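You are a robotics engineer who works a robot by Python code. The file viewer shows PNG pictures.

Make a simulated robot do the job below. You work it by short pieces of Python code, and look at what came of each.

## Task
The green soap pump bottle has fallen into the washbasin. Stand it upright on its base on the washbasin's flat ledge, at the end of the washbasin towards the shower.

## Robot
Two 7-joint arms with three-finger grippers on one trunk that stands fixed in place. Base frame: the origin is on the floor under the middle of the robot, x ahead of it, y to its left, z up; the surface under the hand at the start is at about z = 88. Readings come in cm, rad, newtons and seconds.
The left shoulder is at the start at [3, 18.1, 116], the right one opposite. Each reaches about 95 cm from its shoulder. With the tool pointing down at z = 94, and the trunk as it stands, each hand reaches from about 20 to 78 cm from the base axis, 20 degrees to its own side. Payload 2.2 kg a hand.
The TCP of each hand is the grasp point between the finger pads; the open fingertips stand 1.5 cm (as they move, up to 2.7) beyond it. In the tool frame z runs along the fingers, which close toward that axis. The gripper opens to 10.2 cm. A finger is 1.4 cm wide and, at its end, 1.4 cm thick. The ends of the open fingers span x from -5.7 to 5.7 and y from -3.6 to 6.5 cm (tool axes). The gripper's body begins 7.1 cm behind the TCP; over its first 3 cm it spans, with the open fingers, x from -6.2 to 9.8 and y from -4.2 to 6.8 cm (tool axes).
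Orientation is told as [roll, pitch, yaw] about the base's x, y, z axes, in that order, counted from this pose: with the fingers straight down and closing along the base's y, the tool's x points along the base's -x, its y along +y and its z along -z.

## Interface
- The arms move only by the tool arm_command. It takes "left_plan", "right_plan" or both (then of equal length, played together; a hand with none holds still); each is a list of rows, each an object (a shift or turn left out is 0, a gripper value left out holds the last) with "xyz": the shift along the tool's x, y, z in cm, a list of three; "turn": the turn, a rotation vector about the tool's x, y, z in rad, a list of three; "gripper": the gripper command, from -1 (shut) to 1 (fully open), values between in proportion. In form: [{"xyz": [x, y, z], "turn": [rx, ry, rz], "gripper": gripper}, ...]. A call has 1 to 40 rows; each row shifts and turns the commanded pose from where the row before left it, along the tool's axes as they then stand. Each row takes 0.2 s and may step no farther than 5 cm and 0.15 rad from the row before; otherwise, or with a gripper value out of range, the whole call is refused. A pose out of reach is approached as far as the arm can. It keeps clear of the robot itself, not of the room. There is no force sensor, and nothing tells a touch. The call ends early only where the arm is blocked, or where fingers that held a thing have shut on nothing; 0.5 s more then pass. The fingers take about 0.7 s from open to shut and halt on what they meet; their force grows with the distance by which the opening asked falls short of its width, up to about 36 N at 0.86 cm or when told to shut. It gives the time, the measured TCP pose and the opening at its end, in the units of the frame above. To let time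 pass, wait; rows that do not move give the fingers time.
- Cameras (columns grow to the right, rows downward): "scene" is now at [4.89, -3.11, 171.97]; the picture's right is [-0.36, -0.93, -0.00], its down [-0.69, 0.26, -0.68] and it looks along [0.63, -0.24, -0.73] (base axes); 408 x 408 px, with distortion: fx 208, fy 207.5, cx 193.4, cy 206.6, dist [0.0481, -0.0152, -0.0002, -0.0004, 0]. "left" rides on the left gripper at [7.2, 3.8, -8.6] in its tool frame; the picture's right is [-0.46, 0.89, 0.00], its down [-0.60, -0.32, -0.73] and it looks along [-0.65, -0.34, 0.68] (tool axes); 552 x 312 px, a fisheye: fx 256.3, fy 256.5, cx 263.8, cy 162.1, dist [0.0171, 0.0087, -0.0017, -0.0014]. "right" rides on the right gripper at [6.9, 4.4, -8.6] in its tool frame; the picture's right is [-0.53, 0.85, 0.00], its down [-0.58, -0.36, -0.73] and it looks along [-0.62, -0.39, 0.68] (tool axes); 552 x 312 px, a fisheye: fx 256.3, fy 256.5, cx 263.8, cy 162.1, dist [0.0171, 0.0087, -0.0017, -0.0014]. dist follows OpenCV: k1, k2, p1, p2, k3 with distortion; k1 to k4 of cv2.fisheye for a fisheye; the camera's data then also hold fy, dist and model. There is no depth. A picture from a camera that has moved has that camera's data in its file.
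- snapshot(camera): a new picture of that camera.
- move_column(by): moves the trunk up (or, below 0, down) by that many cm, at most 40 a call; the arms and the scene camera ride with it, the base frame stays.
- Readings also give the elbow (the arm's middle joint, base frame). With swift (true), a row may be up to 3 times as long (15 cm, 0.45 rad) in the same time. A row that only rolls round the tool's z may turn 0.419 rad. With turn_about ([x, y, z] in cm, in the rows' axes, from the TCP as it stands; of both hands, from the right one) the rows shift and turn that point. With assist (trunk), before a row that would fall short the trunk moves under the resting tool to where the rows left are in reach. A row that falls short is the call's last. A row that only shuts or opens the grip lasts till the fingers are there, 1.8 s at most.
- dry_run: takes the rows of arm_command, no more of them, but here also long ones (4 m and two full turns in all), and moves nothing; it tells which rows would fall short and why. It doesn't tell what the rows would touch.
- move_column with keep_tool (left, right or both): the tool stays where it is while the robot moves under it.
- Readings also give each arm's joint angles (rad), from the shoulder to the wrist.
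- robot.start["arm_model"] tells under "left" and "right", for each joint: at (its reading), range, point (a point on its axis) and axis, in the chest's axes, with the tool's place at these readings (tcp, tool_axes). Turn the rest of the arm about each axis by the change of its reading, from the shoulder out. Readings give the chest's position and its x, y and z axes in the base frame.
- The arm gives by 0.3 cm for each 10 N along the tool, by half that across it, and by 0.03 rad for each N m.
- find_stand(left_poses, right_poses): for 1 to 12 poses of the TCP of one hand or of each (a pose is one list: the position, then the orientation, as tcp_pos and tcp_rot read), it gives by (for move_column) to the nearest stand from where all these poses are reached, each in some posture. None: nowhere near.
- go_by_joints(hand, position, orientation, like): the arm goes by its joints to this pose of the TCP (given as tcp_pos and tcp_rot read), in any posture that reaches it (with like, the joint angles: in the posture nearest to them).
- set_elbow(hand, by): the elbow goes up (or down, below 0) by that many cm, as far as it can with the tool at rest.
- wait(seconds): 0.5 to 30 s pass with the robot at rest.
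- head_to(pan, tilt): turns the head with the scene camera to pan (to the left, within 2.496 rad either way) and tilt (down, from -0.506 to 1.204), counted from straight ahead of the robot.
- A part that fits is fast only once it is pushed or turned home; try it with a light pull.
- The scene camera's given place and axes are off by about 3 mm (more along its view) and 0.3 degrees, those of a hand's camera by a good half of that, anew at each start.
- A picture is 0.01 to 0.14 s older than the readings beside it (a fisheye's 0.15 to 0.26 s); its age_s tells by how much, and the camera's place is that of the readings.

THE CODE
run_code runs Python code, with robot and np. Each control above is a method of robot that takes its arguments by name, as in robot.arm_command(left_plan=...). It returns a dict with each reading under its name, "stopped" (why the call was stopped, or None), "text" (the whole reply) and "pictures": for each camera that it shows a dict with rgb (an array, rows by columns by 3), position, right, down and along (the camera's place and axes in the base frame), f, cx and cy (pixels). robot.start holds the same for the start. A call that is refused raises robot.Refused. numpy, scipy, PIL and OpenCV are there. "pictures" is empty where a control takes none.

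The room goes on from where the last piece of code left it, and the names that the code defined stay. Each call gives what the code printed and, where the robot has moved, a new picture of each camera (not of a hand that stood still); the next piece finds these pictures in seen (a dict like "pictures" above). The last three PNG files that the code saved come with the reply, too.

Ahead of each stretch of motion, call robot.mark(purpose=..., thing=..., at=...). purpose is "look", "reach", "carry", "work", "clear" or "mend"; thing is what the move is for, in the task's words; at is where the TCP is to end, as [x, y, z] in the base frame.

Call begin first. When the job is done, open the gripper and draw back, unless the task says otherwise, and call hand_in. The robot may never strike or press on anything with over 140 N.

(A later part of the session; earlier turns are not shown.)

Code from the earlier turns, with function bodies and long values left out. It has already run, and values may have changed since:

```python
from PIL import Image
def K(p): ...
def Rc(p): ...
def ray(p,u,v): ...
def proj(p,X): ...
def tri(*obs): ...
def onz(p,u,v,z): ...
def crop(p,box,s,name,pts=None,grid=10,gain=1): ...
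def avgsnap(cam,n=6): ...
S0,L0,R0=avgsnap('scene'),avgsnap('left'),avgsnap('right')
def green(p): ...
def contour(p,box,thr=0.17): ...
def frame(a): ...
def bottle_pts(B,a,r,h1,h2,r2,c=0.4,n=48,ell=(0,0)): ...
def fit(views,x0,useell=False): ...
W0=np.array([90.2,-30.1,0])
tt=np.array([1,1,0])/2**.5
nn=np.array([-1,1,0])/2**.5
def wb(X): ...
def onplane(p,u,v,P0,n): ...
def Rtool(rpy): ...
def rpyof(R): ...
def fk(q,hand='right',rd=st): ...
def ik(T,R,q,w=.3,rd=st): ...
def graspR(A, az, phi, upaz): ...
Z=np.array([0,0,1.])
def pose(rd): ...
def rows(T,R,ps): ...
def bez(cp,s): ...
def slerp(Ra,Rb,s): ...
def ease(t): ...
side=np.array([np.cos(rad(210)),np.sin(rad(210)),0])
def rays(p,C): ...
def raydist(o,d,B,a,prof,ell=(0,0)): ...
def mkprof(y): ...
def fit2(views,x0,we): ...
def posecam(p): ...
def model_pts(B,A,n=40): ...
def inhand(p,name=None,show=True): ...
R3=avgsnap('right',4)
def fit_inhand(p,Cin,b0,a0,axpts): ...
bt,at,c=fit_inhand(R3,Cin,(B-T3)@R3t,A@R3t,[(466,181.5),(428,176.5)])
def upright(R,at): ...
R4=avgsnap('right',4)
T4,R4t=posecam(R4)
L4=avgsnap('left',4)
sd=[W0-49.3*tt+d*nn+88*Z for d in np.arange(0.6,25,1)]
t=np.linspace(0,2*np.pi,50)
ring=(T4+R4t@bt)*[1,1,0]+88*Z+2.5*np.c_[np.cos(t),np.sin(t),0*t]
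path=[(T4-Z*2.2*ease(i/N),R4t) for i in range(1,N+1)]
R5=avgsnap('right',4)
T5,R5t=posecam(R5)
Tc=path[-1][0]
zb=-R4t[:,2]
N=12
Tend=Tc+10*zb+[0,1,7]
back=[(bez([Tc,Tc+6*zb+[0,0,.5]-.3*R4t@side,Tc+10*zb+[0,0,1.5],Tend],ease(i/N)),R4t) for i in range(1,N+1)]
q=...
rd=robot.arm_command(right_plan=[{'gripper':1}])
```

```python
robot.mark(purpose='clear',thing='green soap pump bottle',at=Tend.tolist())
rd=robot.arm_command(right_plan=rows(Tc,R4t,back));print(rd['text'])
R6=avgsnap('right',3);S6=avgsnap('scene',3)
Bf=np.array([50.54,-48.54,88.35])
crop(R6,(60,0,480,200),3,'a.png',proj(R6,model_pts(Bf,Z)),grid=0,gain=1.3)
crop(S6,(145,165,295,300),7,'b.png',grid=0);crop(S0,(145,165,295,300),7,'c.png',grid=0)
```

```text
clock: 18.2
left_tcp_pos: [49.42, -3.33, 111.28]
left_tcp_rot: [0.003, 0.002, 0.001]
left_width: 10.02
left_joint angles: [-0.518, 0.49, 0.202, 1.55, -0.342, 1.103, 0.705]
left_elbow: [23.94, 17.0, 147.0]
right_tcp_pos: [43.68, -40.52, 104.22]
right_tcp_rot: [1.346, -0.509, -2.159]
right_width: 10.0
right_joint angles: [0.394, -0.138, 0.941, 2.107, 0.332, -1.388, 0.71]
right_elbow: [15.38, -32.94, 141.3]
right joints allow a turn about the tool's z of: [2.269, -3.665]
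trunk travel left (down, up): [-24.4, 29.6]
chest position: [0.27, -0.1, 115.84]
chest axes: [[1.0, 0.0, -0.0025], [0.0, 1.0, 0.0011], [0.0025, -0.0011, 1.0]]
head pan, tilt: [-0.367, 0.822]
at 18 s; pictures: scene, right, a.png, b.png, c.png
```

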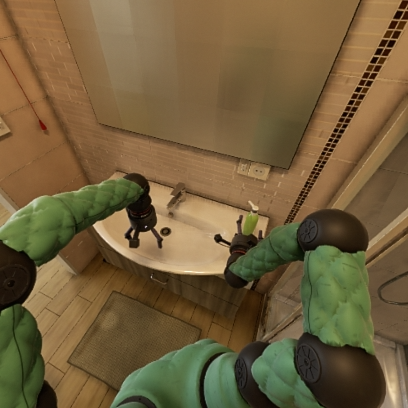

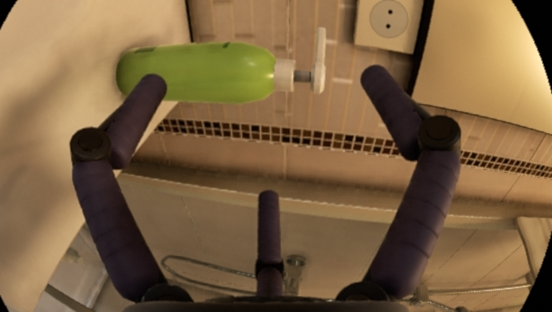

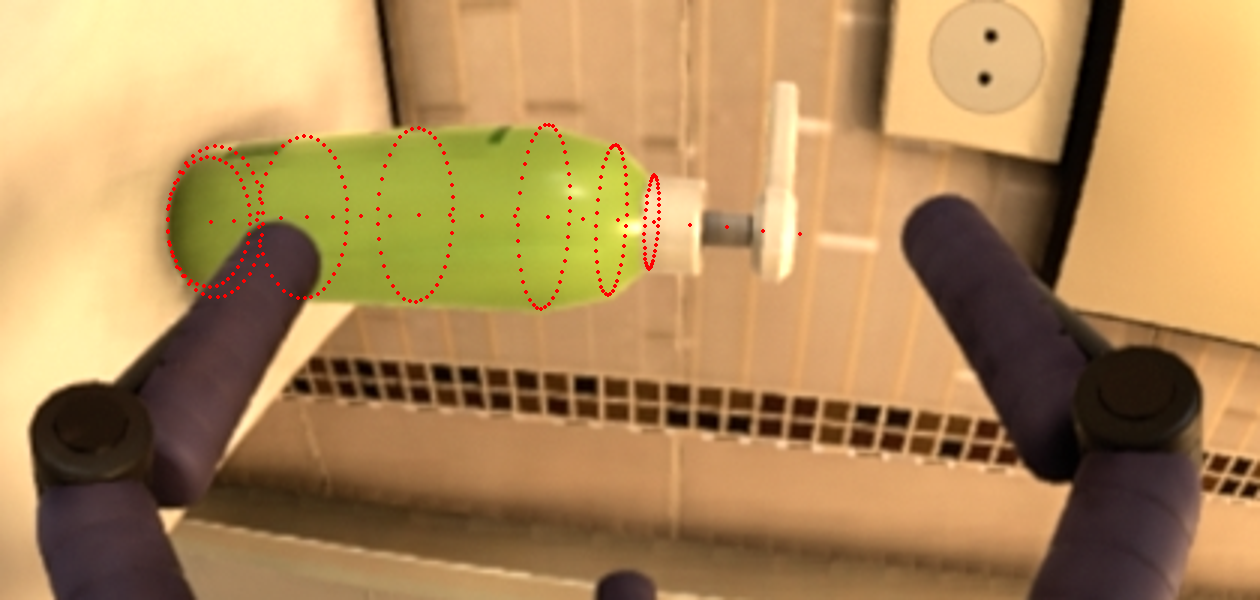

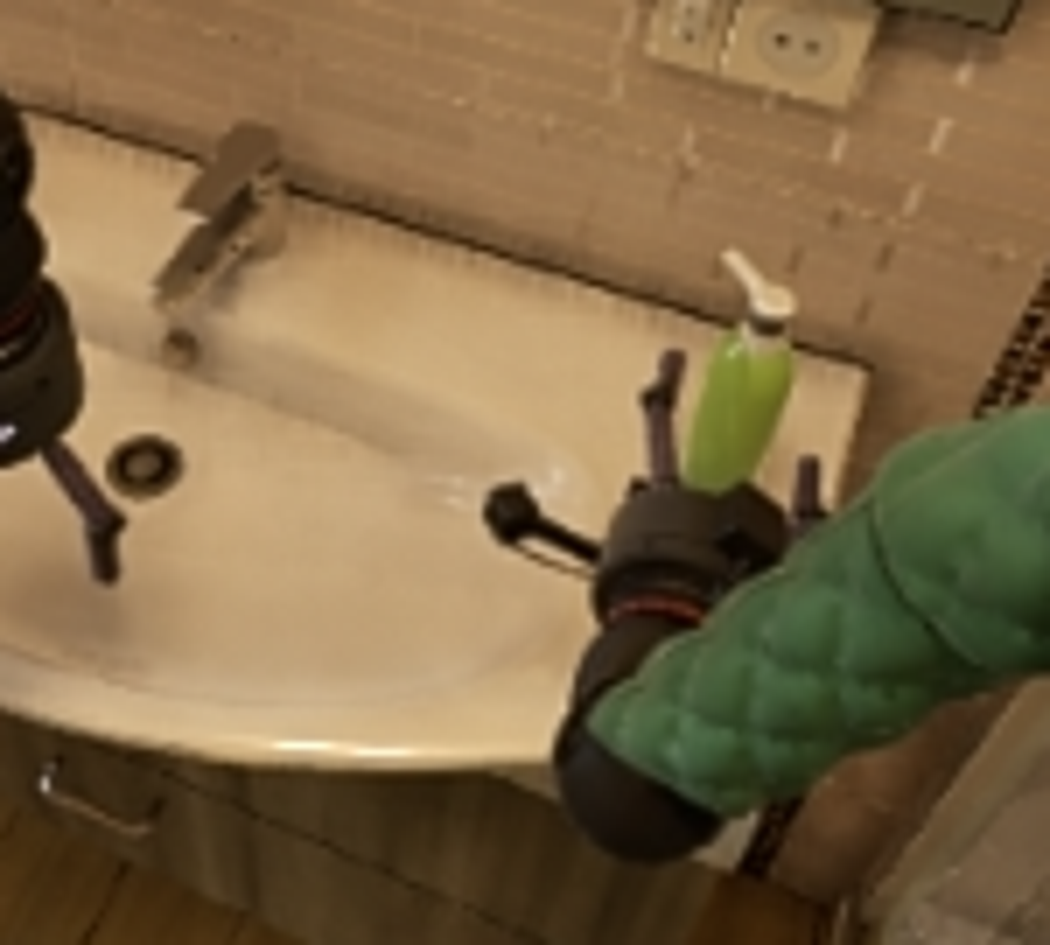

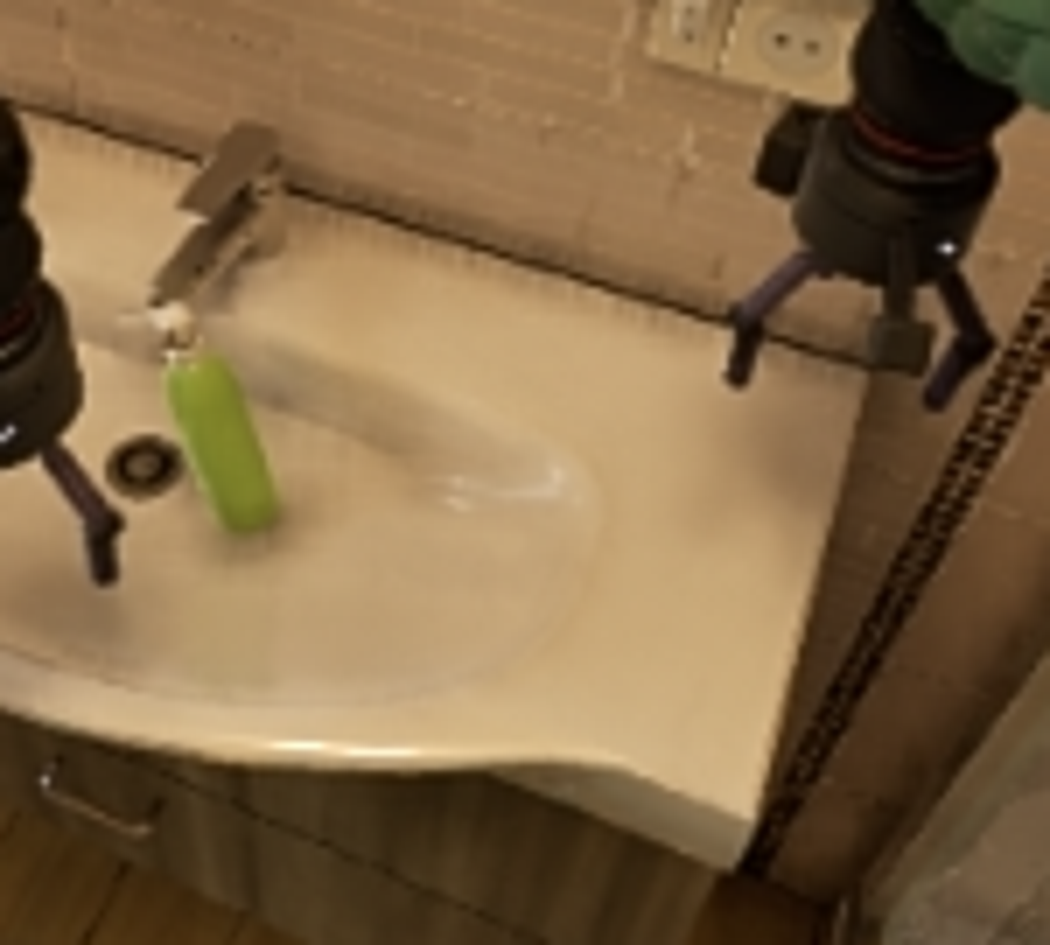

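Request:
hand_in()

```text
Handed in.
```

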